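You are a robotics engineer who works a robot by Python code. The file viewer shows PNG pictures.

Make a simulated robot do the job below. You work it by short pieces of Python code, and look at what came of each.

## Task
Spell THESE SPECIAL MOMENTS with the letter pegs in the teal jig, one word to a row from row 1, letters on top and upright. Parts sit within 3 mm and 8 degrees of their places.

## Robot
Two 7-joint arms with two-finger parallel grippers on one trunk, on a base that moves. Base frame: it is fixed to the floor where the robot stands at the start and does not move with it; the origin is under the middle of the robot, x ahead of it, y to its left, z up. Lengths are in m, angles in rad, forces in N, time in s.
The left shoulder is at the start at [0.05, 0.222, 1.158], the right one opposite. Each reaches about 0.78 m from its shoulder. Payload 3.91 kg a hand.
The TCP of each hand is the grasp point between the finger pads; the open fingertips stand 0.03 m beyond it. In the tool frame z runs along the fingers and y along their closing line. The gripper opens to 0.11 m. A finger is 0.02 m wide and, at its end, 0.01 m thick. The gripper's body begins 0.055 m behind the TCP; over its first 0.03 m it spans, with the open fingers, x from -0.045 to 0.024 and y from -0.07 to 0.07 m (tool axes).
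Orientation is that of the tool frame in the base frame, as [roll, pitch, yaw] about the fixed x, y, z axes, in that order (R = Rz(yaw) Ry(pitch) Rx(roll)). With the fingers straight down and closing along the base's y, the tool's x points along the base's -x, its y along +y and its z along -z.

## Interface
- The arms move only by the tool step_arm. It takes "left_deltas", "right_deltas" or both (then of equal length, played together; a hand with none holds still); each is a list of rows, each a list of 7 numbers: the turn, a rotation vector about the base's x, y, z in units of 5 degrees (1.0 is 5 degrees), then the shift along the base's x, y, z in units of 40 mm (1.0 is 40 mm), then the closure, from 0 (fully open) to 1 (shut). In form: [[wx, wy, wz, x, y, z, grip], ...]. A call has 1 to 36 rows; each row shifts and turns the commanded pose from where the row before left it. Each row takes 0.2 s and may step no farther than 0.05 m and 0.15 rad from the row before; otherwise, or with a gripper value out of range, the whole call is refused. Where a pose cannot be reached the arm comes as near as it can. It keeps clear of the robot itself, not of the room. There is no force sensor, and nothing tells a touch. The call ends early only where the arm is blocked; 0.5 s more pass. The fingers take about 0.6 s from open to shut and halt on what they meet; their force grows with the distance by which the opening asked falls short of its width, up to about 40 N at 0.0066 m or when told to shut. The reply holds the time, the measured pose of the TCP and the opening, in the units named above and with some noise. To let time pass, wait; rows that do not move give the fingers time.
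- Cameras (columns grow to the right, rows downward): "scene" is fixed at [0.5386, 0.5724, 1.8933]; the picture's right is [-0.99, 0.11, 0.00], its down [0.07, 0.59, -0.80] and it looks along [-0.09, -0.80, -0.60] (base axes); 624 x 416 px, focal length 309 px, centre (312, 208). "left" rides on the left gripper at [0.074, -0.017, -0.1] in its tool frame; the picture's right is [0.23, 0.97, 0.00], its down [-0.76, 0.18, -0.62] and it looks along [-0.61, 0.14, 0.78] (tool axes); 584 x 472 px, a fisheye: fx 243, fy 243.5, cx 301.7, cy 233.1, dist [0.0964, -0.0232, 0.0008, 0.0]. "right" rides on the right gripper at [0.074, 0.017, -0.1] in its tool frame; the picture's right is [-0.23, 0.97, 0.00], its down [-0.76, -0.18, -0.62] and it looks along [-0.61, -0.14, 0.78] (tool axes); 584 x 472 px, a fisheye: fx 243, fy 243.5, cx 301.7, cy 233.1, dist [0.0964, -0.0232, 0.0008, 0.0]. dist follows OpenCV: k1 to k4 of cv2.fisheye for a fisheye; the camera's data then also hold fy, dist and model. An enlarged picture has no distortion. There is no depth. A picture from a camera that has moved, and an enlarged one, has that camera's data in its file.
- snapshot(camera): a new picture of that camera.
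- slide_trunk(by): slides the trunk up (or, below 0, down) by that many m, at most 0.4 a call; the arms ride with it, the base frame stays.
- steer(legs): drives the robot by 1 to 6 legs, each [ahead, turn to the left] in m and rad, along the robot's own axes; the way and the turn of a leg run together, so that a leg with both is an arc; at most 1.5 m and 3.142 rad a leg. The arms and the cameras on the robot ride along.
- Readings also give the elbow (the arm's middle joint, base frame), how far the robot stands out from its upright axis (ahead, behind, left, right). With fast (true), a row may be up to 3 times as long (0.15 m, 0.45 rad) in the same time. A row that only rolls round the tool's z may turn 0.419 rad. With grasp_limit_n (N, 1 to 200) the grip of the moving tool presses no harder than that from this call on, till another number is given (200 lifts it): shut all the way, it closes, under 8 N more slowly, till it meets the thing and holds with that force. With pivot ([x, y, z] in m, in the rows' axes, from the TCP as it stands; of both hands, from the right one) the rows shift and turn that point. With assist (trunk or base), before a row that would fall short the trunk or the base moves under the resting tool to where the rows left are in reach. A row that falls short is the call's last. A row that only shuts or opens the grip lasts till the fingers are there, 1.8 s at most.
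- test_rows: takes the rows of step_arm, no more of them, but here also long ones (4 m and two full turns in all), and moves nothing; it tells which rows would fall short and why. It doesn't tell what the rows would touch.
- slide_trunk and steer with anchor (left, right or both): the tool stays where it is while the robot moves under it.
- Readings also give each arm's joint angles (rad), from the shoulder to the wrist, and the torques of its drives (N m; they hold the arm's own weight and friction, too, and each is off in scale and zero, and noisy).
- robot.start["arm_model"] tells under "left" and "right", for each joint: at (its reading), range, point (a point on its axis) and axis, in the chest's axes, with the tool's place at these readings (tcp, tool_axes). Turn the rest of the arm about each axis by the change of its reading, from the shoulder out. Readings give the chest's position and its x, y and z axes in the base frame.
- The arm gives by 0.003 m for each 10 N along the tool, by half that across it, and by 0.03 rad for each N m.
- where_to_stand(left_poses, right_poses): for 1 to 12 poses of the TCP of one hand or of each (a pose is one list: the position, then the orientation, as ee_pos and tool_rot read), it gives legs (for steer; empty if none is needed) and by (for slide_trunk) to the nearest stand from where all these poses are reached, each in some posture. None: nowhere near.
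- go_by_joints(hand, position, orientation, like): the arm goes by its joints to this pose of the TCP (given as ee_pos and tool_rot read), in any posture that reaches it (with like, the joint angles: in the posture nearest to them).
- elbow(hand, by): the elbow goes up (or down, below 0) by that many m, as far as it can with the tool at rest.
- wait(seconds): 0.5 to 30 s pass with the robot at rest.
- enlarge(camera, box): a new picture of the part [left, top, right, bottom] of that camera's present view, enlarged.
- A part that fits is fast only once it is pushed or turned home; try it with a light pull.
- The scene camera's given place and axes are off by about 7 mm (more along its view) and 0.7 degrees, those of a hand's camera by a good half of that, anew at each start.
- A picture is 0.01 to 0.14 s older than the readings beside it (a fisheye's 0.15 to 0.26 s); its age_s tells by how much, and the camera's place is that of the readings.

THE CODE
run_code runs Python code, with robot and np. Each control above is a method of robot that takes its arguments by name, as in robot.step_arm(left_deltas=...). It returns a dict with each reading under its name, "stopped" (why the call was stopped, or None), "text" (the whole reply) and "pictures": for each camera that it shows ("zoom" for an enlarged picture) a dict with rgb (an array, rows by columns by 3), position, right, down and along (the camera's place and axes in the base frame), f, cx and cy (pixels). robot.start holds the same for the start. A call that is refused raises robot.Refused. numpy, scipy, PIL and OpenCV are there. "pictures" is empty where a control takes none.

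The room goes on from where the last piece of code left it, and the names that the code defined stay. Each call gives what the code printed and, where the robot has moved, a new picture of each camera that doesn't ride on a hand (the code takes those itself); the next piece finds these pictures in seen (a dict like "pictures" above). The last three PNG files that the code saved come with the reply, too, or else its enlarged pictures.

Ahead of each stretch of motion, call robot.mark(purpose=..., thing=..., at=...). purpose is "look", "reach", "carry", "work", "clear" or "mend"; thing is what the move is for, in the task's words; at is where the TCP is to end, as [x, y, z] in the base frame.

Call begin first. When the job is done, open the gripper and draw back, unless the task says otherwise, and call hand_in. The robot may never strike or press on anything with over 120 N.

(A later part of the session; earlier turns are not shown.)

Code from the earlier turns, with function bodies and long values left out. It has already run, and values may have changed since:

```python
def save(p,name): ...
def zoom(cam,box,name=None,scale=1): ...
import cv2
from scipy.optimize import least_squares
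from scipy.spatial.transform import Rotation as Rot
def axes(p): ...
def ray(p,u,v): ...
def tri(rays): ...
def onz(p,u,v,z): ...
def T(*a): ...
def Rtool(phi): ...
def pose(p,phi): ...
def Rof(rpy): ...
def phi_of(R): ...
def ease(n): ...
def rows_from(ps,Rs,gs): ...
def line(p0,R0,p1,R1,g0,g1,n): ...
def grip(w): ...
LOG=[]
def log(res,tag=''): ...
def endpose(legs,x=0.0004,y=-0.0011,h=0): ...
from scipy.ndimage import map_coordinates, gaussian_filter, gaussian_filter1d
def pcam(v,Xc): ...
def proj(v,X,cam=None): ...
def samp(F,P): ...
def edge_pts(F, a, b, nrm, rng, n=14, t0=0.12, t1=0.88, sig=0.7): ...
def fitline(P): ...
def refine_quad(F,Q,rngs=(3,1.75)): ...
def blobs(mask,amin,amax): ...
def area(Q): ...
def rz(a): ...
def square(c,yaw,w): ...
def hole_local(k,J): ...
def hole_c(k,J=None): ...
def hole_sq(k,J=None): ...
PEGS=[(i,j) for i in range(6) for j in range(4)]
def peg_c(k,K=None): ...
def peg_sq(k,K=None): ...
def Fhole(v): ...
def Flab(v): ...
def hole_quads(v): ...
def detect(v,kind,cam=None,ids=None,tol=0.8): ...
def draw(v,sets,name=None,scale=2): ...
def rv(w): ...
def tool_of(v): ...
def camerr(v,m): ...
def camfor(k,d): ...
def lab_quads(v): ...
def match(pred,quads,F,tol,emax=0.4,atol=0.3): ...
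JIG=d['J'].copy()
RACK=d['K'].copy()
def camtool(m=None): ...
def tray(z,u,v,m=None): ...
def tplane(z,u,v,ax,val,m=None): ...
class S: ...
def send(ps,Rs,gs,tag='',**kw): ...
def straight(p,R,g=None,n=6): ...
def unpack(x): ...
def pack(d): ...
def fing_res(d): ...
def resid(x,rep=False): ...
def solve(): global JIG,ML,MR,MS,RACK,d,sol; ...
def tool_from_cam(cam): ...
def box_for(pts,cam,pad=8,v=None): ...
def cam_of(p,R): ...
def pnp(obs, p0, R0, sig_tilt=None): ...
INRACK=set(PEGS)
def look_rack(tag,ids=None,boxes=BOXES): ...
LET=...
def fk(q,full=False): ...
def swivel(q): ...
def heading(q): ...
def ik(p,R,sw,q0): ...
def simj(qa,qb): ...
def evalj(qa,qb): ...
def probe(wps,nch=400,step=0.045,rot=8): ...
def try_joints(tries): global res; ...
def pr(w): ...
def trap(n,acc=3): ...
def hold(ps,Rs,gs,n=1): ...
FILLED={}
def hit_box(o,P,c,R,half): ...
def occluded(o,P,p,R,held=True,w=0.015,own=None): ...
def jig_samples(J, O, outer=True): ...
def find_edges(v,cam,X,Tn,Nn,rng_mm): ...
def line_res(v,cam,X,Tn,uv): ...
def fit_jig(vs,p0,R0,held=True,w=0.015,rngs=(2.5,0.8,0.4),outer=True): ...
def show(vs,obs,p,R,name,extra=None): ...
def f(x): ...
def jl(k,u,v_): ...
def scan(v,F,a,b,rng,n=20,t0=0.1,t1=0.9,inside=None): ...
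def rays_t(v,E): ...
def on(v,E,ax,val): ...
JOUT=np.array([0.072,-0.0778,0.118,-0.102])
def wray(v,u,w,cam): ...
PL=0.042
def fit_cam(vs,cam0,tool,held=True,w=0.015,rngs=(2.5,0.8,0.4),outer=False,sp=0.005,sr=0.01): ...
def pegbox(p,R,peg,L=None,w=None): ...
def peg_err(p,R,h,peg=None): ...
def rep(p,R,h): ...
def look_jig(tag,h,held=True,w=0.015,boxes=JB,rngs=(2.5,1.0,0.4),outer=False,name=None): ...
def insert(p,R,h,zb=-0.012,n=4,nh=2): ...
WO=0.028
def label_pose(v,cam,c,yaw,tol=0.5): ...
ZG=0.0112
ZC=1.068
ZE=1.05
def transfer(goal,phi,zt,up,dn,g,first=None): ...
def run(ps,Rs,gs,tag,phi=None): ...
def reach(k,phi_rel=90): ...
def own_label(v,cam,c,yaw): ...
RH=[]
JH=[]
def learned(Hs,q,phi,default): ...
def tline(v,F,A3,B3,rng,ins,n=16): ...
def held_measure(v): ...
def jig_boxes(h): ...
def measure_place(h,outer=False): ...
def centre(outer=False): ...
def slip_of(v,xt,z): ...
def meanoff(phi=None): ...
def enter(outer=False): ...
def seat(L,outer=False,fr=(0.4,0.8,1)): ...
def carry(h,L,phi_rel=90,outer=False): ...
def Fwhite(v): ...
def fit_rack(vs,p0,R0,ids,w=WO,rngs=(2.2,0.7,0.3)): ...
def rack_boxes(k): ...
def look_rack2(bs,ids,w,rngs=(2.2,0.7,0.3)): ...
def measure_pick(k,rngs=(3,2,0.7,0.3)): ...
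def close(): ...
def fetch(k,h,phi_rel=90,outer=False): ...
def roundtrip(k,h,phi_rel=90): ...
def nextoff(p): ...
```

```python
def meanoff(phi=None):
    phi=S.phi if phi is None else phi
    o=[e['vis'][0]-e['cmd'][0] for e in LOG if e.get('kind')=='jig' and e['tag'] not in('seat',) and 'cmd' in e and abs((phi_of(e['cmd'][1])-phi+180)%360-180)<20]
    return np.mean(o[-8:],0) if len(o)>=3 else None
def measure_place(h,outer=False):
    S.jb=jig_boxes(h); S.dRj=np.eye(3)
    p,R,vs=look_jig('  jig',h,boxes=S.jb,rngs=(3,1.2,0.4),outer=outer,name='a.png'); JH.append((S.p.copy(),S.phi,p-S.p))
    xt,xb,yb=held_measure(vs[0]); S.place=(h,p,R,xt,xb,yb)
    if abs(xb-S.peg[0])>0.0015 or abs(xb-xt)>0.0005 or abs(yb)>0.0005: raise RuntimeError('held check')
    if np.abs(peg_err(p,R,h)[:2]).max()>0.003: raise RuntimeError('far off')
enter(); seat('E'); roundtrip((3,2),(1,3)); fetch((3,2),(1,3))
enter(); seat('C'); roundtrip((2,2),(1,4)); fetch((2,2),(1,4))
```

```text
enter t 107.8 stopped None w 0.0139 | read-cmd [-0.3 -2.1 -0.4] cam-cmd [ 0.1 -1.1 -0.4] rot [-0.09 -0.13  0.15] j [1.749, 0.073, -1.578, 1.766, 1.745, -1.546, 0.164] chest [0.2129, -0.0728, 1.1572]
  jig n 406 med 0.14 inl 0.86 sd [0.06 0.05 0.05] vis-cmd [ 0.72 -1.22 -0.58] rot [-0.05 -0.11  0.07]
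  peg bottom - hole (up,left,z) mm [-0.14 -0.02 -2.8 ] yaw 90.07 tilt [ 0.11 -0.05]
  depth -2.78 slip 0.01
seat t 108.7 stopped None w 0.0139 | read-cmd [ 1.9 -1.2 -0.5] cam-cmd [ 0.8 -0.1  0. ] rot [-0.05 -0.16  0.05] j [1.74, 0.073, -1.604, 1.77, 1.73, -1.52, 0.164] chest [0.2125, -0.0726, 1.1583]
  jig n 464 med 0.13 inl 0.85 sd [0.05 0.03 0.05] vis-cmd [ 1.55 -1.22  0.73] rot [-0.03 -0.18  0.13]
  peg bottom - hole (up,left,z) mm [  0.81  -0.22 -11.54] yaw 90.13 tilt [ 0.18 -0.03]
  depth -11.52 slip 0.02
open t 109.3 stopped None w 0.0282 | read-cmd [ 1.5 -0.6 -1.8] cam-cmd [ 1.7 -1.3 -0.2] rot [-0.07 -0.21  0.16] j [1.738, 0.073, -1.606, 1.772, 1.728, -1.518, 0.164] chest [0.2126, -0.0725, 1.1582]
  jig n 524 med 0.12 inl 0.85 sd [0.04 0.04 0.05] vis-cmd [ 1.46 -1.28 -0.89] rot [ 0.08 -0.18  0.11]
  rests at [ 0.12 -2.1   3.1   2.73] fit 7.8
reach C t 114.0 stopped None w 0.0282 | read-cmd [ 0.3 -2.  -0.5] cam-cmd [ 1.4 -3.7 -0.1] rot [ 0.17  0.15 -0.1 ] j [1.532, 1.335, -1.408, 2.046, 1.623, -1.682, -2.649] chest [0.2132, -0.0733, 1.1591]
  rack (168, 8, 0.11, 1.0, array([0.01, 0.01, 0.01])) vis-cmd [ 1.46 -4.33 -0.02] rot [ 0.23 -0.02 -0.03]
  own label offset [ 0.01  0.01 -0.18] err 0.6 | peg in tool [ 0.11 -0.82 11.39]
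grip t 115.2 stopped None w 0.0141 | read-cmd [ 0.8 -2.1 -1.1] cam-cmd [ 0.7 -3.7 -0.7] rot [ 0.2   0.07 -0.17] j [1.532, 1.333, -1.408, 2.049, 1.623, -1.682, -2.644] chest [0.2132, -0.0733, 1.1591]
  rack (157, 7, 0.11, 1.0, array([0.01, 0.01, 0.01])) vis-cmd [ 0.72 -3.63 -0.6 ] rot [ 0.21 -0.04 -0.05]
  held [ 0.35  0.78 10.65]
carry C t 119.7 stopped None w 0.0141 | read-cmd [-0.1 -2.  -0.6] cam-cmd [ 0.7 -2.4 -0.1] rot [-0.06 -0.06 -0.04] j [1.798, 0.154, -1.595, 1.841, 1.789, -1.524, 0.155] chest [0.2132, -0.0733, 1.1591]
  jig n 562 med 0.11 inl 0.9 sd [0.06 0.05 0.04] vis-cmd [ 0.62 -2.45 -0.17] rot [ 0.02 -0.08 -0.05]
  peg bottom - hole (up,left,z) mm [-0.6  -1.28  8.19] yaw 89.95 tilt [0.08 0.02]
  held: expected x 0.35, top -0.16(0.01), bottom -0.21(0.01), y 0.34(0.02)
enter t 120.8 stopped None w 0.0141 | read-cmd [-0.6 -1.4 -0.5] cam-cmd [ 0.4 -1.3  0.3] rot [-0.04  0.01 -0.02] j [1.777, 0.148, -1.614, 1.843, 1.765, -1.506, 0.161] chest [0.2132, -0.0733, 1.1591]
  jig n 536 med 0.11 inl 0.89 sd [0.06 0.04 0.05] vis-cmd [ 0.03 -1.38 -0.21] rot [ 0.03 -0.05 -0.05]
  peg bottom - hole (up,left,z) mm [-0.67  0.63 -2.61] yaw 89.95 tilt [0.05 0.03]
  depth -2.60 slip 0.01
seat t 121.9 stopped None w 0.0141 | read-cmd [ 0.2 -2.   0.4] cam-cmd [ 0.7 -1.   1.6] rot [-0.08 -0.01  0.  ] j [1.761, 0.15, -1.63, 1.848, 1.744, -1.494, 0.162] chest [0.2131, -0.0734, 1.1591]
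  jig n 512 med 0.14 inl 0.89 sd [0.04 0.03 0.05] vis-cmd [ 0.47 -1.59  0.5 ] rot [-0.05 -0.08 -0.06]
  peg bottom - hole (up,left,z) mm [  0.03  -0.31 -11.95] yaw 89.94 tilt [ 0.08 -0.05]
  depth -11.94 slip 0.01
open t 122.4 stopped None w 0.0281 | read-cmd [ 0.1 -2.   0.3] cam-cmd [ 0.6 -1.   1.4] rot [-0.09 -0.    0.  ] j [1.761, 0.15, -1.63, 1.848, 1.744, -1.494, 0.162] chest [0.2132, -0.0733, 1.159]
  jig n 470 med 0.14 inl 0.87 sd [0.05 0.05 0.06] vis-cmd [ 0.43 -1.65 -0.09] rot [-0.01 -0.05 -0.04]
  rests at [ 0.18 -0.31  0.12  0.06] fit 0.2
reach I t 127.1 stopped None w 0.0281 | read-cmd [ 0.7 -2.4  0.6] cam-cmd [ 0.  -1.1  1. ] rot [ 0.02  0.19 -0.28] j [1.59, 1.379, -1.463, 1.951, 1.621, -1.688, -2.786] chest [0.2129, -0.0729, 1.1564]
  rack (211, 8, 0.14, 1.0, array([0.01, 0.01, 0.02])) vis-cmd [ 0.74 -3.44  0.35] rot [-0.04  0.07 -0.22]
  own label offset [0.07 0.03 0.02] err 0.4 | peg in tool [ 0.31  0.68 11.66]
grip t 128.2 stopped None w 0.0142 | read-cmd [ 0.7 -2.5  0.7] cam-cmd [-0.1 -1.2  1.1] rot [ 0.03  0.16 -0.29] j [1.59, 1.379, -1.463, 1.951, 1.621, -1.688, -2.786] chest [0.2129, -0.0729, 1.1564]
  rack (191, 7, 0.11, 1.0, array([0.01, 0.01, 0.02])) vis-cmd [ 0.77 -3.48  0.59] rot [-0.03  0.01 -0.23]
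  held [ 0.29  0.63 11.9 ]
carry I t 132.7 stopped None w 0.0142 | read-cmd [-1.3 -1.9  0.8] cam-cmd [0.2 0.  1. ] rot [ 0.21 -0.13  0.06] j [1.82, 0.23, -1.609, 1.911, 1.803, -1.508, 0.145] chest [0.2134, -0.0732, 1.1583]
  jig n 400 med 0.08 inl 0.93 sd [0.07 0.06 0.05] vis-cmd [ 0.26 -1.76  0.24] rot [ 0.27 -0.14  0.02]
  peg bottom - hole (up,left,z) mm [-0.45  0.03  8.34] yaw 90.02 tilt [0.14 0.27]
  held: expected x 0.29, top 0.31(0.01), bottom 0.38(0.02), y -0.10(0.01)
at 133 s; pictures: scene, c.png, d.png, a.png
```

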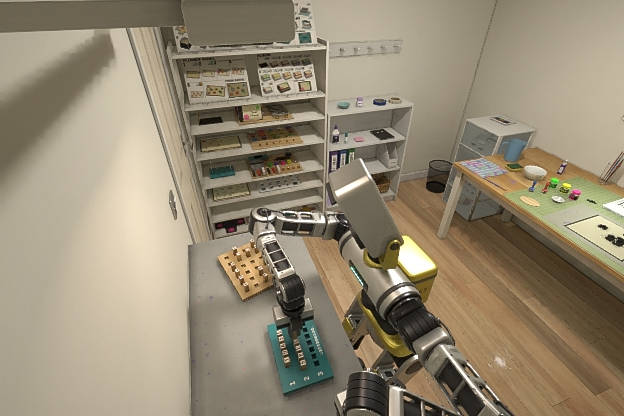

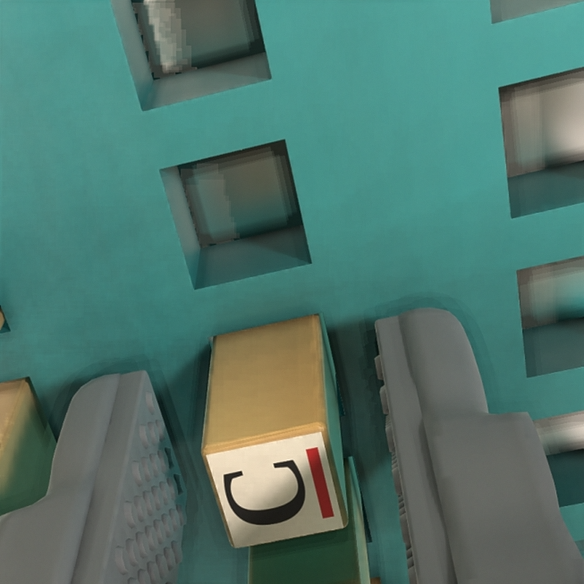

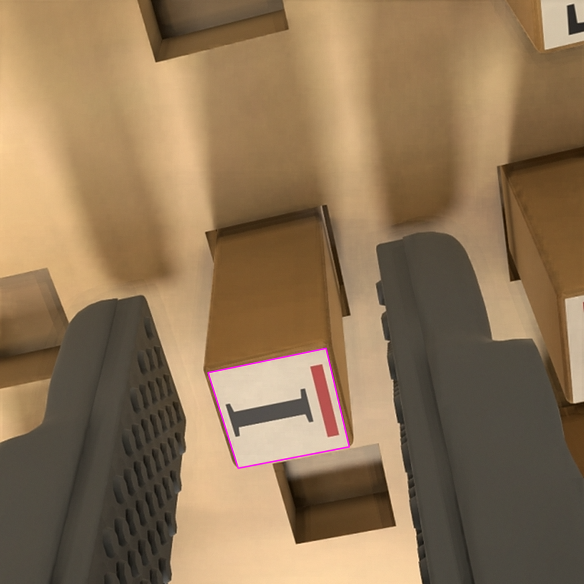

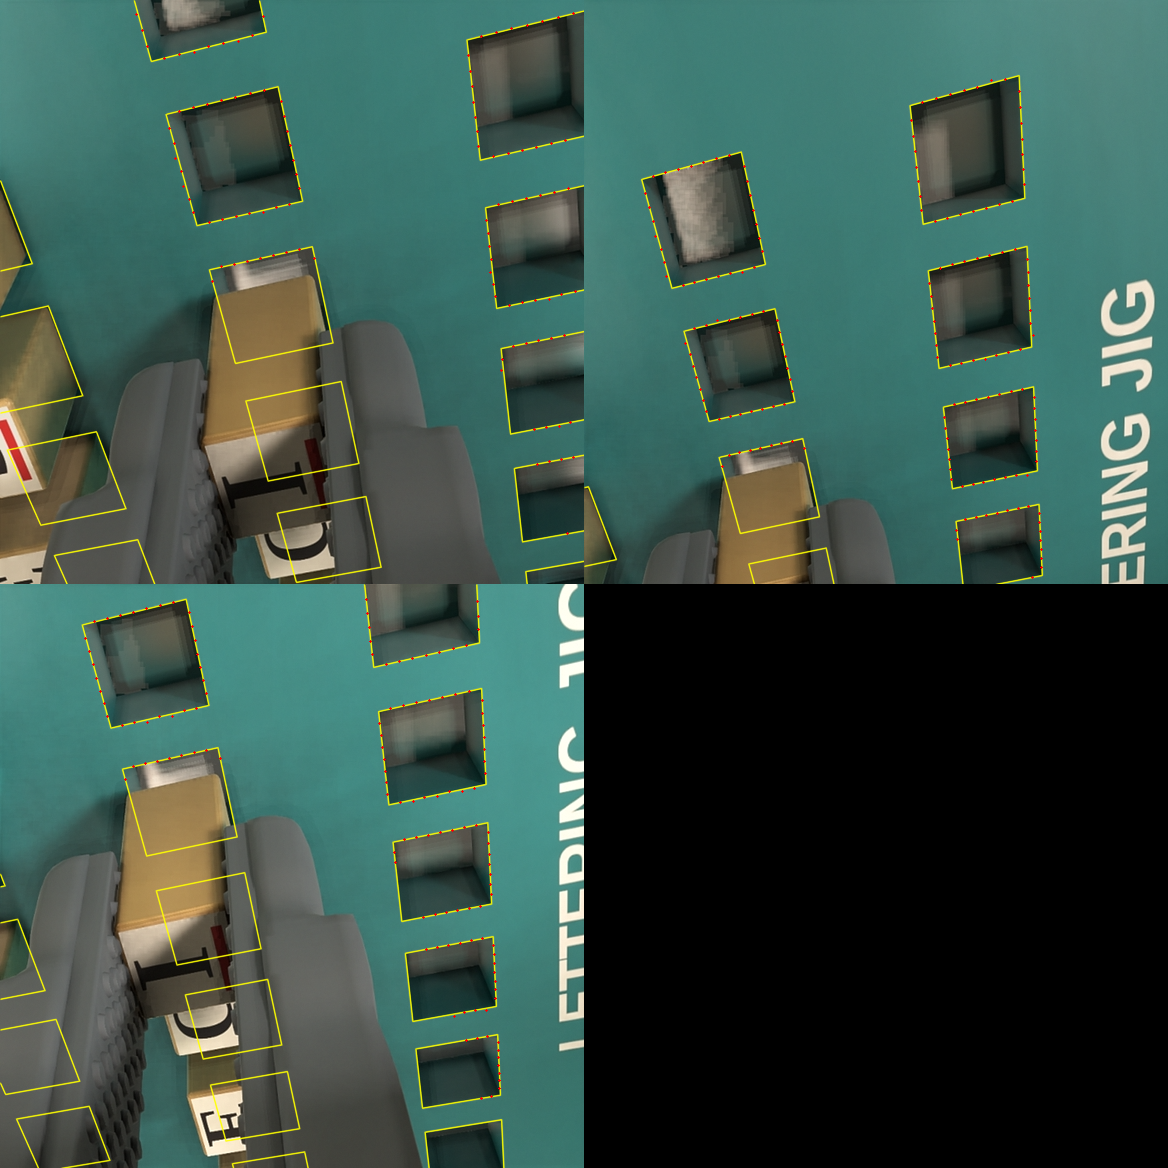

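```python
enter(); seat('I'); roundtrip((5,0),(1,5)); fetch((5,0),(1,5))
enter(); seat('A'); roundtrip((5,2),(1,6)); fetch((5,2),(1,6))
```

```text
enter t 133.8 stopped None w 0.0142 | read-cmd [ 0.2 -0.9  0.5] cam-cmd [-0.5 -1.1  0.3] rot [ 0.13 -0.16  0.13] j [1.801, 0.229, -1.627, 1.918, 1.777, -1.492, 0.15] chest [0.2134, -0.0732, 1.1583]
  jig n 363 med 0.09 inl 0.88 sd [0.07 0.05 0.06] vis-cmd [ 0.32 -1.69  0.23] rot [ 0.23 -0.11  0.03]
  peg bottom - hole (up,left,z) mm [-0.14 -0.05 -2.53] yaw 90.03 tilt [0.11 0.23]
  depth -2.52 slip 0.01
seat t 134.7 stopped None w 0.0142 | read-cmd [ 1.7 -1.4  0.2] cam-cmd [ 1.1 -0.7  1. ] rot [ 0.28 -0.22  0.07] j [1.782, 0.227, -1.642, 1.918, 1.752, -1.477, 0.152] chest [0.2132, -0.0733, 1.1584]
  jig n 392 med 0.11 inl 0.81 sd [0.04 0.04 0.05] vis-cmd [ 0.79 -0.89  1.04] rot [ 0.23 -0.17  0.05]
  peg bottom - hole (up,left,z) mm [  0.57   0.65 -11.83] yaw 90.05 tilt [0.17 0.24]
  depth -11.83 slip 0.00
open t 135.3 stopped None w 0.0282 | read-cmd [ 0.5 -1.  -1.4] cam-cmd [ 0.5 -0.8 -0.7] rot [ 0.03 -0.08 -0.15] j [1.78, 0.222, -1.644, 1.915, 1.754, -1.48, 0.152] chest [0.2134, -0.0733, 1.1582]
  jig n 315 med 0.14 inl 0.82 sd [0.06 0.06 0.07] vis-cmd [ 0.81 -0.68 -0.53] rot [-0.09 -0.15  0.01]
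  rests at [ 0.09 -0.83  2.46  2.22] fit 6.4
reach A t 140.0 stopped None w 0.0282 | read-cmd [-0.  -1.2  0.5] cam-cmd [-0.9 -1.5  0.3] rot [0.2  0.16 0.09] j [1.618, 0.951, -1.52, 1.871, 1.625, -1.646, -2.443] chest [0.2131, -0.073, 1.161]
  rack (142, 5, 0.09, 0.99, array([0.03, 0.02, 0.05])) vis-cmd [ 0.35 -2.15  0.73] rot [0.1  0.14 0.1 ]
  own label offset [ 0.06  0.04 -0.  ] err 0.4 | peg in tool [-0.    1.86 11.91]
grip t 141.2 stopped None w 0.0143 | read-cmd [-1.6 -1.8 -0.7] cam-cmd [-0.3 -2.9  0. ] rot [0.19 0.05 0.07] j [1.614, 0.956, -1.518, 1.869, 1.623, -1.644, -2.45] chest [0.2131, -0.073, 1.161]
  rack (127, 4, 0.07, 1.0, array([0.05, 0.04, 0.09])) vis-cmd [ 0.52 -2.81 -0.15] rot [0.13 0.03 0.07]
  held [ 0.13 -0.3  10.46]
carry A t 145.7 stopped None w 0.0143 | read-cmd [ 1.7 -1.1 -0.3] cam-cmd [0.3 0.1 0.9] rot [ 0.22  0.18 -0.21] j [1.848, 0.305, -1.646, 1.972, 1.82, -1.475, 0.122] chest [0.2126, -0.0729, 1.1591]
  jig n 235 med 0.08 inl 0.87 sd [0.09 0.06 0.08] vis-cmd [ 0.76 -0.78 -1.12] rot [ 0.19  0.19 -0.18]
  peg bottom - hole (up,left,z) mm [0.18 0.88 6.63] yaw 89.82 tilt [-0.19  0.19]
  held: expected x 0.13, top 0.19(0.01), bottom 0.24(0.02), y -0.08(0.02)
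enter t 146.8 stopped None w 0.0143 | read-cmd [-0.1 -0.8  0.7] cam-cmd [ 0.6 -2.3  0.4] rot [ 0.35  0.23 -0.12] j [1.831, 0.311, -1.662, 1.984, 1.796, -1.457, 0.129] chest [0.2127, -0.0727, 1.1591]
  jig n 193 med 0.08 inl 0.85 sd [0.09 0.06 0.09] vis-cmd [ 0.63 -1.61 -0.45] rot [ 0.36  0.19 -0.16]
  peg bottom - hole (up,left,z) mm [-0.13 -0.31 -2.89] yaw 89.84 tilt [-0.19  0.36]
  depth -2.88 slip 0.01
seat t 147.8 stopped None w 0.0143 | read-cmd [ 0.5 -1.4  0.5] cam-cmd [-0.8 -2.1  1.4] rot [ 0.18  0.18 -0.14] j [1.813, 0.305, -1.677, 1.986, 1.773, -1.447, 0.134] chest [0.2126, -0.0729, 1.1592]
  jig n 188 med 0.09 inl 0.82 sd [0.07 0.05 0.09] vis-cmd [ 0.44 -1.68  0.19] rot [ 0.2   0.24 -0.16]
  peg bottom - hole (up,left,z) mm [ -0.23  -0.23 -12.49] yaw 89.84 tilt [-0.24  0.2 ]
  depth -12.47 slip 0.02
open t 148.4 stopped None w 0.0281 | read-cmd [ 0.3 -2.  -0.3] cam-cmd [ 0.1 -1.3 -0.2] rot [ 0.16  0.19 -0.21] j [1.812, 0.305, -1.679, 1.988, 1.77, -1.445, 0.136] chest [0.2127, -0.0729, 1.1591]
  jig n 146 med 0.1 inl 0.82 sd [0.07 0.1  0.1 ] vis-cmd [ 0.37 -1.88 -0.89] rot [ 0.21  0.1  -0.2 ]
  rests at [-0.21 -0.29  0.09 -0.15] fit 0.2
reach L t 154.5 stopped None w 0.0281 | read-cmd [0.2 0.5 0.8] cam-cmd [ 2.2 -0.2  1. ] rot [0.02 0.15 0.15] j [2.068, 1.134, -2.009, 2.185, 1.752, -1.471, 2.34] chest [0.213, -0.0733, 1.1599]
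  rack (2, 1, 0.24, 1.0, array([2.54, 4.59, 4.93])) vis-cmd [-0.2  -3.45  0.33] rot [0.   0.   0.02]
  own label offset [-0.21 -0.32 -0.36] err 5.6 | peg in tool [-0.02  1.27 11.44]
Traceback (most recent call last):
  File "code52", line 3, in <module>
    enter(); seat('A'); roundtrip((5,2),(1,6)); fetch((5,2),(1,6))
                                                ~~~~~^^^^^^^^^^^^^
  File "code48", line 41, in fetch
    measure_pick(k); close(); carry(h,L,phi_rel,outer)
    ~~~~~~~~~~~~^^^
  File "code48", line 23, in measure_pick
    if q[0]<22 or q[3]<0.8 or q[4].max()>0.35 or np.abs(x[:2]).max()>0.0007 or np.abs(t[:2]).max()>0.004 or abs(t[2]-ZG)>0.004: raise RuntimeError('pick check')
                                                                                                                                ^^^^^^^^^^^^^^^^^^^^^^^^^^^^^^^^
RuntimeError: pick check
at 155 s; pictures: scene, a.png, c.png, d.png
```

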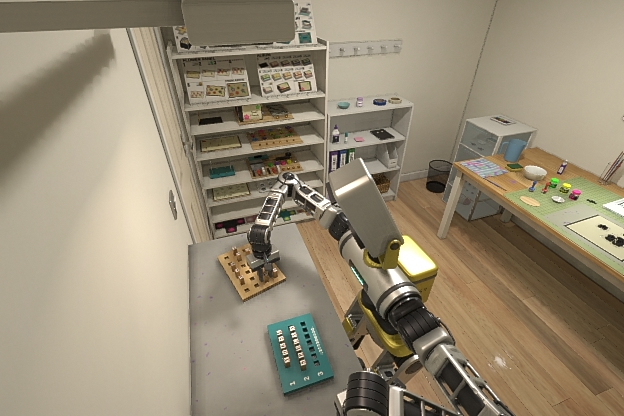

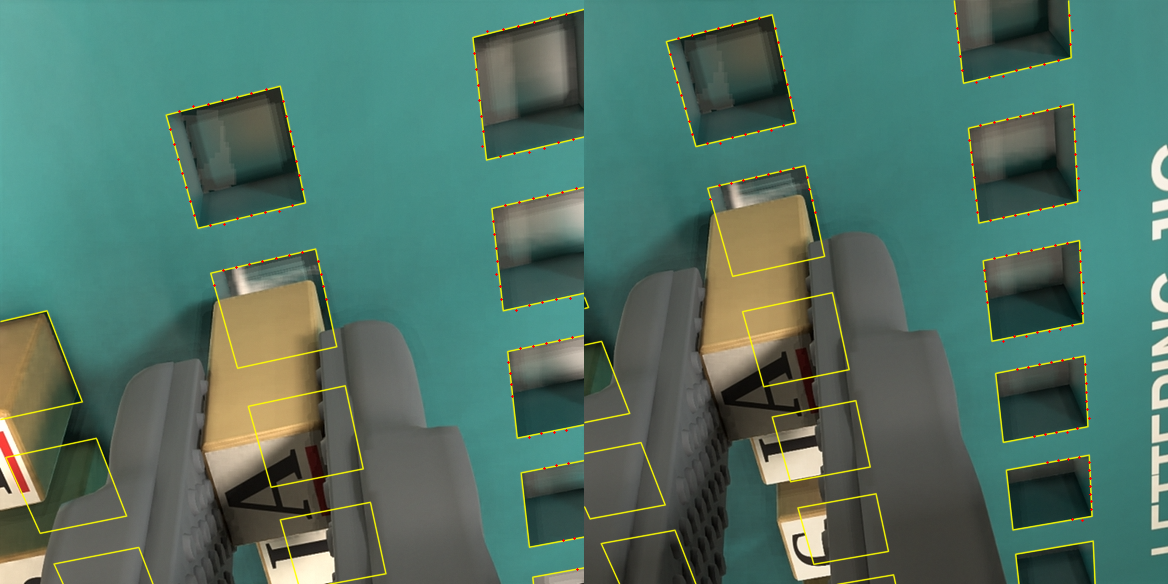

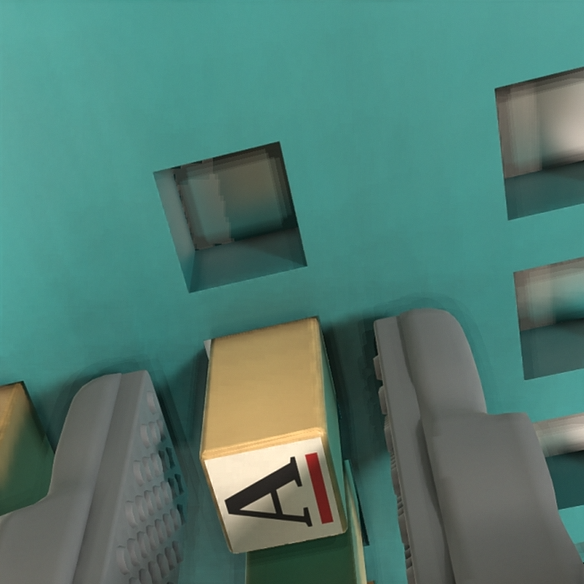

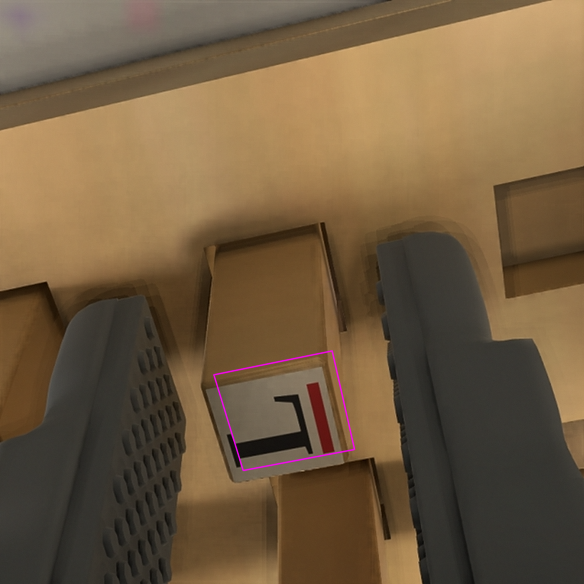

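```python
def fit_rack(vs,p0,R0,ids,w=WO,rngs=(2.2,0.7,0.3)):
    Rk=rz(RACK[3]); rows=[]
    for k in ids:
        for n in([1,0,0],[-1,0,0],[0,1,0],[0,-1,0]):
            n=np.array(n,float); t=np.array([-n[1],n[0],0])
            for s in np.linspace(-0.42,0.42,12): rows.append(np.r_[peg_c(k)+Rk@(n/2+t*s)*RACK[6],Rk@t,Rk@n,PEGS.index(k)])
    a=np.array(rows); X,Tn,Nn,ID=a[:,:3],a[:,3:6],a[:,6:9],a[:,9]; x=np.zeros(6); mk=lambda x:(p0+x[:3],rv(x[3:])@R0)
    for rg in rngs:
        p,R=mk(x); cam=cam_of(p,R); fl=dict(FILLED); FILLED.clear(); vis=~occluded(cam[0],X,p,R,False,w); FILLED.update(fl); obs=[]
        for v in vs:
            uv=proj(v,X,cam); t=proj(v,X+Tn*1e-4,cam)-uv; t/=np.linalg.norm(t,axis=1)[:,None]; n=np.c_[-t[:,1],t[:,0]]
            kk=(n*(proj(v,X+Nn*1e-3,cam)-uv)).sum(1); n*=np.sign(kk)[:,None]; kk=np.abs(kk); rng=np.maximum(2.5,kk*rg); H,W=v['rgb'].shape[:2]
            ok=vis&(((X-cam[0])@cam[1])[:,2]>0.02)&(uv.min(1)>rng+4)&(uv[:,0]<W-rng-4)&(uv[:,1]<H-rng-4); I=[];E=[]; A=v.setdefault('fl',v['rgb'].astype(np.float32))
            for i in np.where(ok)[0]:
                s=np.arange(-rng[i]-2,rng[i]+2,0.25); P=uv[i]+s[None,:,None]*n[i]+np.array([-2,-1,0,1,2.])[:,None,None]*t[i]
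                C=np.stack([samp(A[...,c],P).mean(0) for c in range(3)],1); ra=C[:,2]/(C[:,0]+4); gr=C[:,1]/(C[:,0]+4)
                g=-gaussian_filter1d(C[:,2]-0.42*C[:,0],2.5,order=1,mode='nearest')*4
                js=[j for j in range(7,len(s)-7) if g[j]>=g[j-1] and g[j]>g[j+1] and g[j]>2.5 and ra[j-7]>0.68 and ra[j+7]<0.63 and ra[j-7]-ra[j+7]>0.14 and gr[j+7]>0.55 and C[j-7,2]>35]
                if not js: continue
                j=min(js,key=lambda j:abs(s[j])); I.append(i); E.append(uv[i]+(s[j]+0.125*(g[j-1]-g[j+1])/(g[j-1]-2*g[j]+g[j+1]))*n[i])
            obs.append((v,np.array(I,int),np.array(E).reshape(-1,2)))
        f=lambda x:np.concatenate([line_res(v,cam_of(*mk(x)),X[i],Tn[i],e)/0.4 for v,i,e in obs if len(i)]+[x[:3]/0.005,x[3:]/0.004])
        s_=least_squares(f,x,x_scale=1e-3,loss='soft_l1'); s_=least_squares(f,s_.x,x_scale=1e-3,loss='cauchy'); x=s_.x
    r_=s_.fun[:-6]*0.4; sd=np.sqrt(np.diag(np.linalg.inv(s_.jac.T@s_.jac)))
    return *mk(x),obs,(len(r_),len(set(np.concatenate([ID[i] for v,i,e in obs]))),float(np.median(np.abs(r_)).round(2)),float((np.abs(r_)<1).mean().round(2)),(sd[:3]*1000).round(2))
# check on an earlier pick, with its own label alone
e=[e for e in LOG if e['tag']=='reach I'][0]
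p,R,obs,q=fit_rack(e['views'][:1],e['vis'][0]+[0.001,-0.001,0.001],e['cmd'][1],[(2,2)],rngs=(3,2,0.7,0.3)); print(q,(R.T@(peg_c((2,2))-p)-e['vis'][1].T@(peg_c((2,2))-e['vis'][0]))*1000)
print(S.rb); save(LOG[-1]['cam'],'r.png')
measure_pick((5,2))
```

```text
(36, 1, 0.03, 1.0, array([0.1 , 0.06, 0.17])) [-0.1525 -0.0351  0.287 ]
[[250, 125, 360, 245]]
  rack (37, 1, 0.04, 0.97, array([0.07, 0.11, 0.2 ])) vis-cmd [ 0.31 -0.99  0.77] rot [-0.03  0.13  0.19]
  own label offset [-0.   -0.02 -0.22] err 1.0 | peg in tool [-1.97 -0.3  11.88]
at 155 s; pictures: r.png, d.png
```

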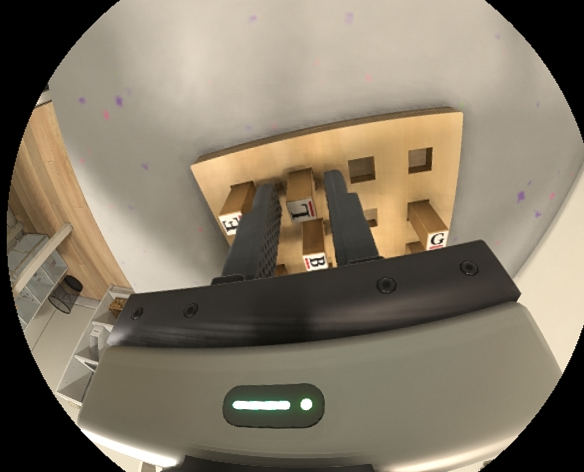

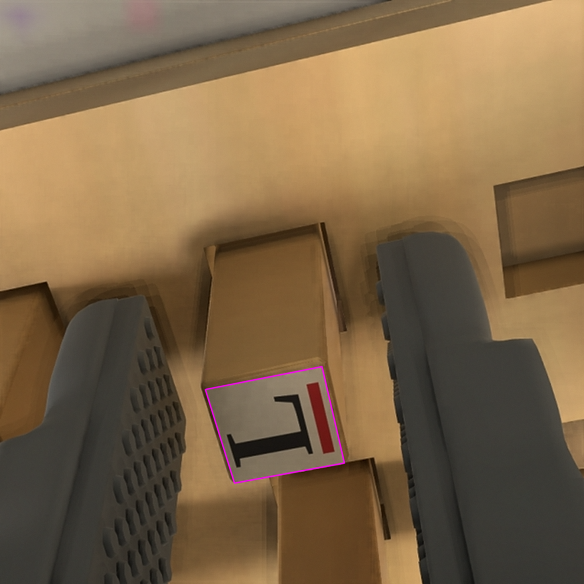

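```python
def occluded(o,P,p,R,held=True,w=0.015,own=None):
    m=np.zeros(len(P),bool); Rj=rz(JIG[3])
    for h in FILLED: m|=hit_box(o,P,hole_c(h)+[0,0,0.016],Rj,np.array([0.0087,0.0087,0.015]))
    for sg in(-1,1):
        m|=hit_box(o,P,p+R@[0,sg*(w/2+0.0053),0.017],R,np.array([0.0107,0.0062,0.014]))
        m|=hit_box(o,P,p+R@[0,sg*(w/2+0.008),-0.025],R,np.array([0.0107,0.0088,0.030]))
    m|=hit_box(o,P,p+R@[-0.013,0,-0.072],R,np.array([0.037,0.072,0.017]))
    if held: m|=hit_box(o,P,p+R@[S.peg[0],S.peg[1],S.peg[2]+PL/2],R,np.array([0.0083,0.0083,PL/2+0.001]))
    return m
def close():
    k,p,R,c,t,v=S.pick; ps=[];Rs=[];gs=[]; q=S.p; t0=t.copy()
    if abs(t[1])>0.0009 or abs(t[0])>0.0025 or abs(t[2]-ZG)>0.0025:
        q=S.p+0.7*R@(t-[0,0,ZG]); ps+=[q];Rs+=[S.R];gs+=[S.g]; t0=t-0.7*(t-[0,0,ZG])
    S.off=p-S.p
    r_=run(ps+[q],Rs+[S.R],gs+[1.0],'grip'); INRACK.discard(k)
    p,R,vs,qq=look_rack2(S.rb,INRACK,0.015,(1.8,0.7,0.3)); t=R.T@(c-p)
    if qq[0]<20 or qq[4].max()>0.3 or qq[3]<0.8: print('  few labels: grip height from the open picture'); t=t0
    v=vs[0]; A=v['rgb'].astype(float); x,z=t[0],t[2]
    E2,g2=tline(v,-200*A[...,2]/(A[...,0]+8),[x+0.0068,-0.005,z],[x+0.0068,0.005,z],9,np.array([x+0.0075,0,z+0.02])); xt=np.median(on(v,E2,2,z)[:,0])-0.0068
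    print('  held',(t*1000).round(2),'label x',round(xt*1000,2)); S.peg=np.array([xt if abs(xt-x)<0.0012 else x,0,z])
    if not 0.013<r_['right_width']<0.0155: raise RuntimeError('width')
def jig_boxes(h):
    cam=cam_of(S.p+S.offj,S.R); v=LOG[-1]['cam']; X,Tn,Nn,ID=jig_samples(JIG,JOUT,OUTER)
    vis=~occluded(cam[0],X,S.p+S.offj,S.R); uv=proj(v,X[vis],cam); uv=uv[(uv[:,1]>8)&(uv[:,1]<260)&(uv[:,0]>80)&(uv[:,0]<520)]
    bs=[[250,110,360,230]]; ins=lambda b:(uv[:,0]>b[0]+8)&(uv[:,0]<b[2]-8)&(uv[:,1]>b[1]+8)&(uv[:,1]<b[3]-8)
    uv=uv[~ins(bs[0])]
    while len(bs)<4 and len(uv)>15:
        b=max([[x,y,x+130,y+130] for x in range(80,400,15) for y in range(5,150,15)],key=lambda b:ins(b).sum()); bs.append(b); uv=uv[~ins(b)]
    return bs
OUTER=False
RH.pop(); measure_pick((5,2)); close(); carry((1,6),'L')
```

```text
rack (131, 4, 0.11, 0.98, array([0.01, 0.02, 0.03])) vis-cmd [ 0.34 -1.18  0.48] rot [0.08 0.14 0.22]
  own label offset [-0.02 -0.   -0.2 ] err 0.9 | peg in tool [-1.81 -0.25 11.59]
grip t 155.6 stopped None w 0.0141 | read-cmd [0.3 0.5 1. ] cam-cmd [ 0.7 -1.4  1. ] rot [-0.    0.11 -0.13] j [2.068, 1.134, -2.007, 2.185, 1.752, -1.471, 2.347] chest [0.213, -0.0733, 1.1599]
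  rack (78, 3, 0.04, 1.0, array([0.04, 0.04, 0.06])) vis-cmd [ 0.42 -1.23  0.68] rot [ 0.02  0.02 -0.12]
  held [-1.7  -0.31 11.79] label x -2.05
carry L t 161.5 stopped None w 0.014 | read-cmd [ 1.4 -0.4  0.7] cam-cmd [ 1.3 -0.1  1.2] rot [-0.08  0.27 -0.21] j [1.845, 0.394, -1.634, 2.032, 1.82, -1.499, 0.098] chest [0.2129, -0.0734, 1.1559]
  jig n 192 med 0.14 inl 0.85 sd [0.11 0.07 0.16] vis-cmd [ 1.93 -1.2  -0.43] rot [-0.01  0.07 -0.26]
  peg bottom - hole (up,left,z) mm [ 1.44 -0.07  7.43] yaw 89.74 tilt [-0.07 -0.01]
  held: expected x -2.05, top -2.06(0.03), bottom -1.78(0.02), y -0.08(0.02)
at 162 s; pictures: scene, d.png, a.png
```

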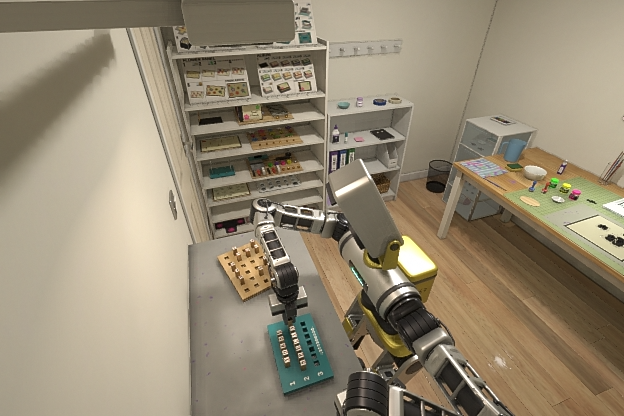

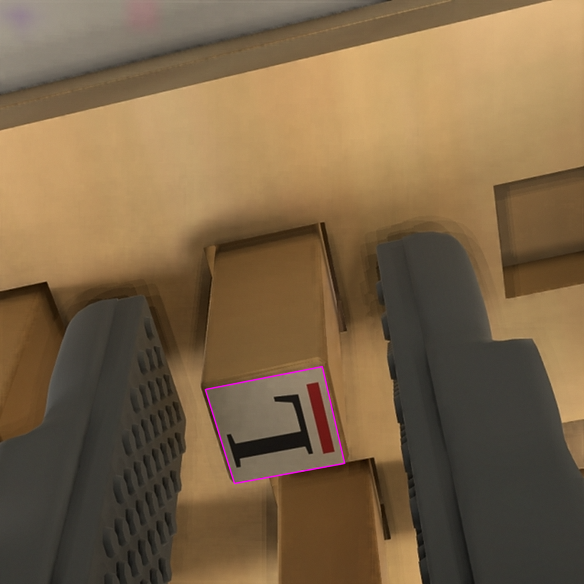

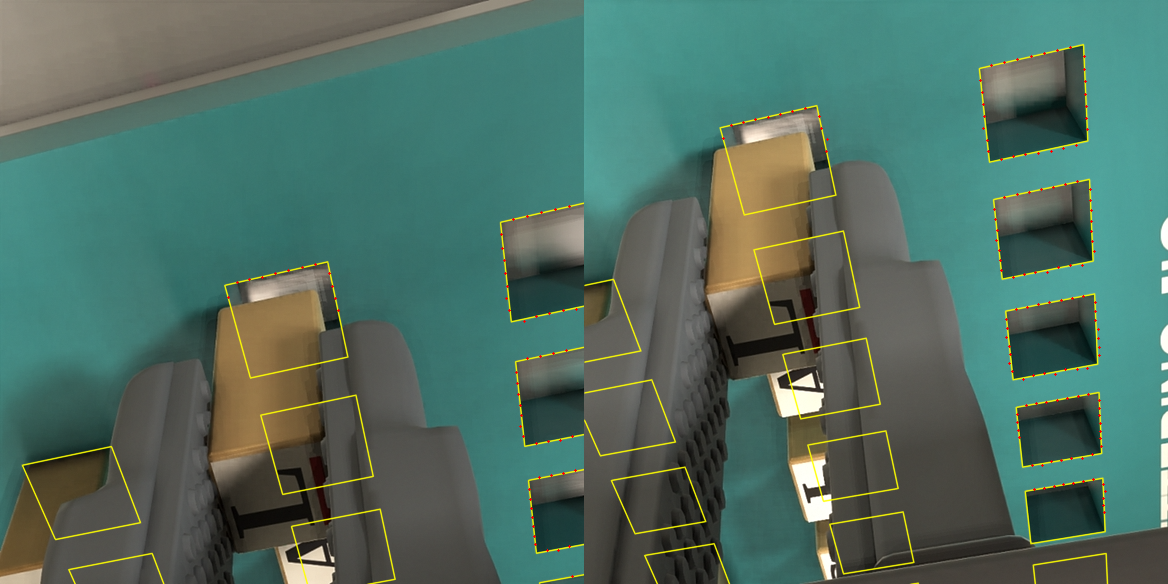

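```python
enter(); seat('L')
# landmarks: outline of the printed text, from the well-located crosswise view
e=[e for e in LOG if e['tag']=='carry S' and abs(phi_of(e['cmd'][1])-12)<5][0]; cam=cam_of(*e['vis']); Rj=rz(JIG[3]); TXT=[]
def tojig(v,uv,cam):
    dd=np.c_[(uv[:,0]-v['cx'])/v['f'],(uv[:,1]-v['cy'])/v['f'],np.ones(len(uv))]@cam[1].T
    return (cam[0]+dd*((JIG[2]-cam[0][2])/dd[:,2])[:,None]-JIG[:3])@Rj
v=e['views'][1]; F=gaussian_filter(v['rgb'][...,0].astype(float),0.6); up=4
Fu=cv2.resize(F,None,fx=up,fy=up,interpolation=cv2.INTER_CUBIC); th=0.5*(np.percentile(F[20:200,50:500],97)+np.percentile(F[60:200,100:500],30)); print(th)
cs,_=cv2.findContours((Fu>th).astype(np.uint8),cv2.RETR_LIST,cv2.CHAIN_APPROX_NONE)
for c in cs:
    if len(c)<60: continue
    P=tojig(v,(c[:,0,:]+0.5)/up,cam)
    if P[:,0].max()>-0.053 or P[:,0].min()<-0.074 or np.abs(P[:,1]).max()>0.06: continue
    for i in range(0,len(P),45):
        seg=P[(np.arange(-12,13)+i)%len(P)]; m=seg.mean(0); U,sv,Vt=np.linalg.svd(seg-m)
        if sv[1]/sv[0]>0.07: continue
        t=Vt[0]*[1,1,0]; n=np.array([-t[1],t[0],0]); a=samp(F,proj(v,JIG[:3]+np.array([m+n*3e-4,m-n*3e-4,m+n*8e-4,m-n*8e-4])@Rj.T,cam))
        if a[0]>a[1]: n=-n; a=a[[1,0,3,2]]
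        if a[2]<th-25: TXT.append(np.r_[m,t,n,200])
TXT=np.array(TXT); print(len(TXT),TXT[:,:2].min(0),TXT[:,:2].max(0))
# outer edges
for tag in ['carry S','carry E','carry H','carry P']:
  for e in [e for e in LOG if e['tag']==tag]:
    cam=cam_of(*e['vis']); X,Tn,Nn,ID=jig_samples(JIG,JOUT,True); out={}
    for v in e['views']:
        for i in range(4):
            m=(ID==100+i); m&=~occluded(cam[0],X,*e['vis']); E=find_edges(v,cam,X[m],Tn[m],Nn[m],1.5); E=E[~np.isnan(E[:,0])]
            if len(E)>4: out.setdefault(i,[]).extend(tojig(v,E,cam)[:,0 if i<2 else 1])
    print(tag,{i:(len(a),float((np.median(a)*1000).round(2)),float((np.median(np.abs(a-np.median(a)))*1000).round(2))) for i,a in out.items()})
```

```text
enter t 162.6 stopped None w 0.014 | read-cmd [ 1.4 -0.1 -0.5] cam-cmd [ 0.9 -1.3 -0.5] rot [-0.05  0.39 -0.14] j [1.824, 0.394, -1.651, 2.039, 1.794, -1.482, 0.103] chest [0.2126, -0.0734, 1.1559]
  jig n 146 med 0.14 inl 0.81 sd [0.16 0.07 0.23] vis-cmd [ 1.82 -1.28 -0.71] rot [-0.02 -0.06 -0.22]
  peg bottom - hole (up,left,z) mm [ 0.48 -0.09 -3.31] yaw 89.78 tilt [ 0.06 -0.02]
  depth -3.31 slip 0.01
seat t 163.5 stopped None w 0.014 | read-cmd [ 1.1 -0.2  1.1] cam-cmd [ 2.2 -0.6  0.5] rot [-0.02  0.15 -0.3 ] j [1.808, 0.393, -1.665, 2.046, 1.768, -1.47, 0.113] chest [0.2128, -0.0735, 1.1559]
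  jig n 130 med 0.14 inl 0.76 sd [0.13 0.07 0.28] vis-cmd [ 2.02 -1.31  1.73] rot [ 0.03 -0.   -0.28]
  peg bottom - hole (up,left,z) mm [  0.51  -0.05 -10.73] yaw 89.72 tilt [0.   0.03]
  depth -10.73 slip 0.00
open t 164.1 stopped None w 0.0282 | read-cmd [ 1.4 -2.4 -1.3] cam-cmd [ 1.7 -2.9  0.4] rot [-0.05  0.09 -0.33] j [1.808, 0.394, -1.667, 2.051, 1.766, -1.468, 0.115] chest [0.2129, -0.0734, 1.1559]
  jig n 73 med 0.12 inl 0.78 sd [0.15 0.1  0.34] vis-cmd [ 1.91 -2.18 -0.98] rot [ 0.09 -0.03 -0.27]
  rests at [ 0.03 -1.7   2.54  1.59] fit 6.3
171.36940043504822
159 [-0.0703 -0.045 ] [-0.0616  0.0445]
carry S {0: (10, 71.99, 0.0), 1: (31, -77.88, 0.01), 3: (33, -101.93, 0.01)}
carry S {1: (33, -77.95, 0.08), 3: (46, -101.91, 0.02)}
carry E {0: (23, 71.97, 0.01), 1: (31, -77.89, 0.01), 3: (40, -101.98, 0.02)}
carry E {0: (10, 72.02, 0.01), 1: (25, -77.89, 0.01), 3: (35, -101.96, 0.02)}
carry E {}
carry H {0: (29, 71.95, 0.01), 1: (22, -77.94, 0.01)}
carry P {}
at 164 s; pictures: scene, c.png
```

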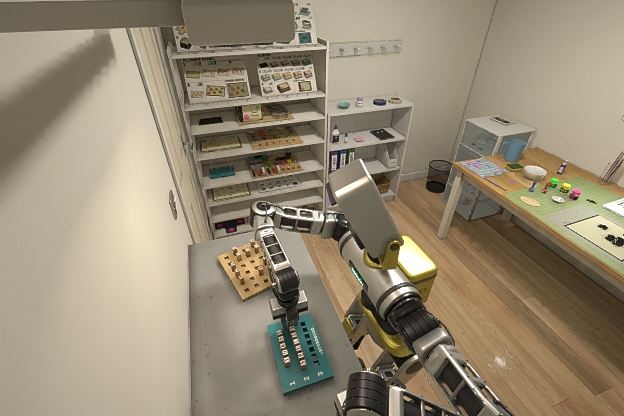

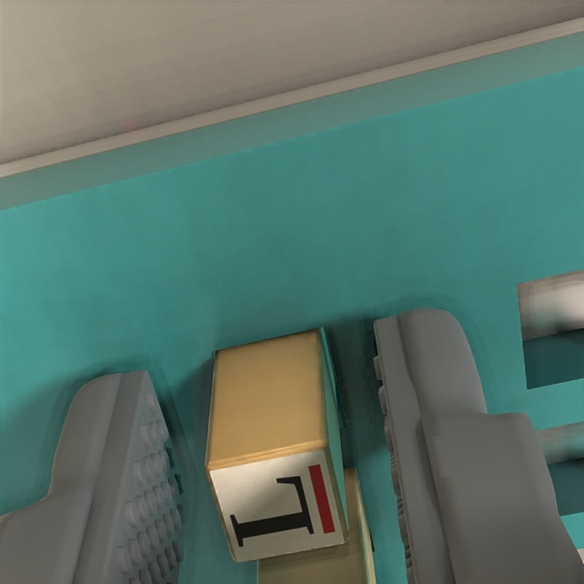

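```python
JOUT=np.array([0.07198,-0.0779,0.118,-0.10195]); _js=jig_samples
def jig_samples(J,O,outer=True):
    X,Tn,Nn,ID=_js(J,O,outer)
    if not outer: return X,Tn,Nn,ID
    Rj=rz(J[3]); k=ID!=102; X,Tn,Nn,ID=X[k],Tn[k],Nn[k],ID[k]
    return np.vstack([X,J[:3]+TXT[:,:3]@Rj.T]),np.vstack([Tn,TXT[:,3:6]@Rj.T]),np.vstack([Nn,TXT[:,6:9]@Rj.T]),np.r_[ID,TXT[:,9].astype(int)]
def fit_jig(vs,p0,R0,held=True,w=0.015,rngs=(2.5,0.8,0.4),outer=True):
    p,R=p0.copy(),R0.copy(); X,Tn,Nn,ID=jig_samples(JIG,JOUT,outer)
    for rg in list(rngs)+([0.3] if outer else []):
        cam=cam_of(p,R); vis=~occluded(cam[0],X,p,R,held,w)&((ID!=200)|(rg<0.5)); obs=[]
        for v in vs:
            idx=np.where(vis)[0]; e=find_edges(v,cam,X[idx],Tn[idx],Nn[idx],rg); g=~np.isnan(e[:,0]); obs.append((v,idx[g],e[g]))
        def f(x):
            c=cam_of(p0+x[:3],rv(x[3:])@R0)
            return np.concatenate([line_res(v,c,X[i],Tn[i],e)/0.5 for v,i,e in obs if len(i)]+[x[:3]/(0.005 if rg<1.3 else 0.001),x[3:]/0.004])
        x=np.r_[p-p0,Rot.from_matrix(R@R0.T).as_rotvec()]
        s=least_squares(f,x,x_scale=1e-3,loss='soft_l1'); s=least_squares(f,s.x,x_scale=1e-3,loss='cauchy')
        p,R=p0+s.x[:3],rv(s.x[3:])@R0
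    r_=s.fun[:-6]*0.5; sd=np.sqrt(np.diag(np.linalg.inv(s.jac.T@s.jac)))
    return p,R,obs,(len(r_),np.median(np.abs(r_)).round(2),(np.abs(r_)<1).mean().round(2),(sd*1000).round(2))
OUTER=True; S.offj=meanoff()
p,R,vs=look_jig('check',(1,6),held=False,w=WO,boxes=jig_boxes((1,6)),rngs=(3,1.2,0.4),outer=True,name='b.png')
for tag in ['carry P','carry A']:
    e=[e for e in LOG if e['tag']==tag][0]; pp,RR,ob,q=fit_jig(e['views'],e['cmd'][0],e['cmd'][1],rngs=(3,1.2,0.4)); print(tag,q,(pp-e['vis'][0])*1000)
roundtrip((4,3),(2,0)); fetch((4,3),(2,0),outer=True)
```

```text
check n 251 med 0.31 inl 0.84 sd [0.07 0.04 0.04] vis-cmd [ 1.9 -2.  -1. ] rot [-0.26  0.01 -0.24]
carry P (437, np.float64(0.22), np.float64(0.91), array([0.14, 0.08, 0.12, 1.09, 2.24, 0.31])) [-1.473  -0.0232  1.4218]
carry A (243, np.float64(0.16), np.float64(0.86), array([0.18, 0.06, 0.22, 1.28, 3.09, 0.32])) [-1.0188 -0.1427  0.805 ]
reach M t 167.4 stopped None w 0.0282 | read-cmd [ 2.5 -2.9  0.8] cam-cmd [ 3.  -2.7  0.9] rot [ 0.14 -0.2   0.08] j [1.73, 1.393, -1.602, 2.258, 1.67, -1.648, -0.929] chest [0.214, -0.0735, 1.1594]
  rack (194, 4, 0.08, 1.0, array([0.01, 0.01, 0.04])) vis-cmd [ 3.53 -3.98  1.64] rot [-0.05 -0.1   0.12]
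  own label offset [ 0.01  0.02 -0.2 ] err 0.5 | peg in tool [-2.73  1.62 12.93]
grip t 168.3 stopped None w 0.0138 | read-cmd [ 4.5 -2.2  0.7] cam-cmd [ 3.6 -2.1 -0.3] rot [ 0.12 -0.18  0.1 ] j [1.726, 1.393, -1.602, 2.267, 1.669, -1.644, -0.92] chest [0.214, -0.0735, 1.1594]
  rack (141, 3, 0.07, 1.0, array([0.01, 0.01, 0.04])) vis-cmd [ 3.1  -4.01  0.6 ] rot [-0.04 -0.09  0.16]
  held [-0.64  0.09 10.68] label x -0.62
carry M t 172.4 stopped None w 0.0137 | read-cmd [ 0.9 -1.7  0.5] cam-cmd [ 1.7 -1.1 -0.3] rot [-0.08 -0.05 -0.23] j [1.89, -0.098, -1.639, 1.709, 1.874, -1.435, 0.255] chest [0.2126, -0.0725, 1.1588]
  jig n 518 med 0.36 inl 0.9 sd [0.05 0.06 0.07] vis-cmd [ 1.82 -1.94 -0.15] rot [ 0.05 -0.05 -0.24]
  peg bottom - hole (up,left,z) mm [ 0.67 -0.66  7.97] yaw 89.76 tilt [0.05 0.05]
  held: expected x -0.62, top -0.89(0.01), bottom -0.74(0.01), y 0.08(0.01)
at 172 s; pictures: scene, b.png, d.png, a.png
```

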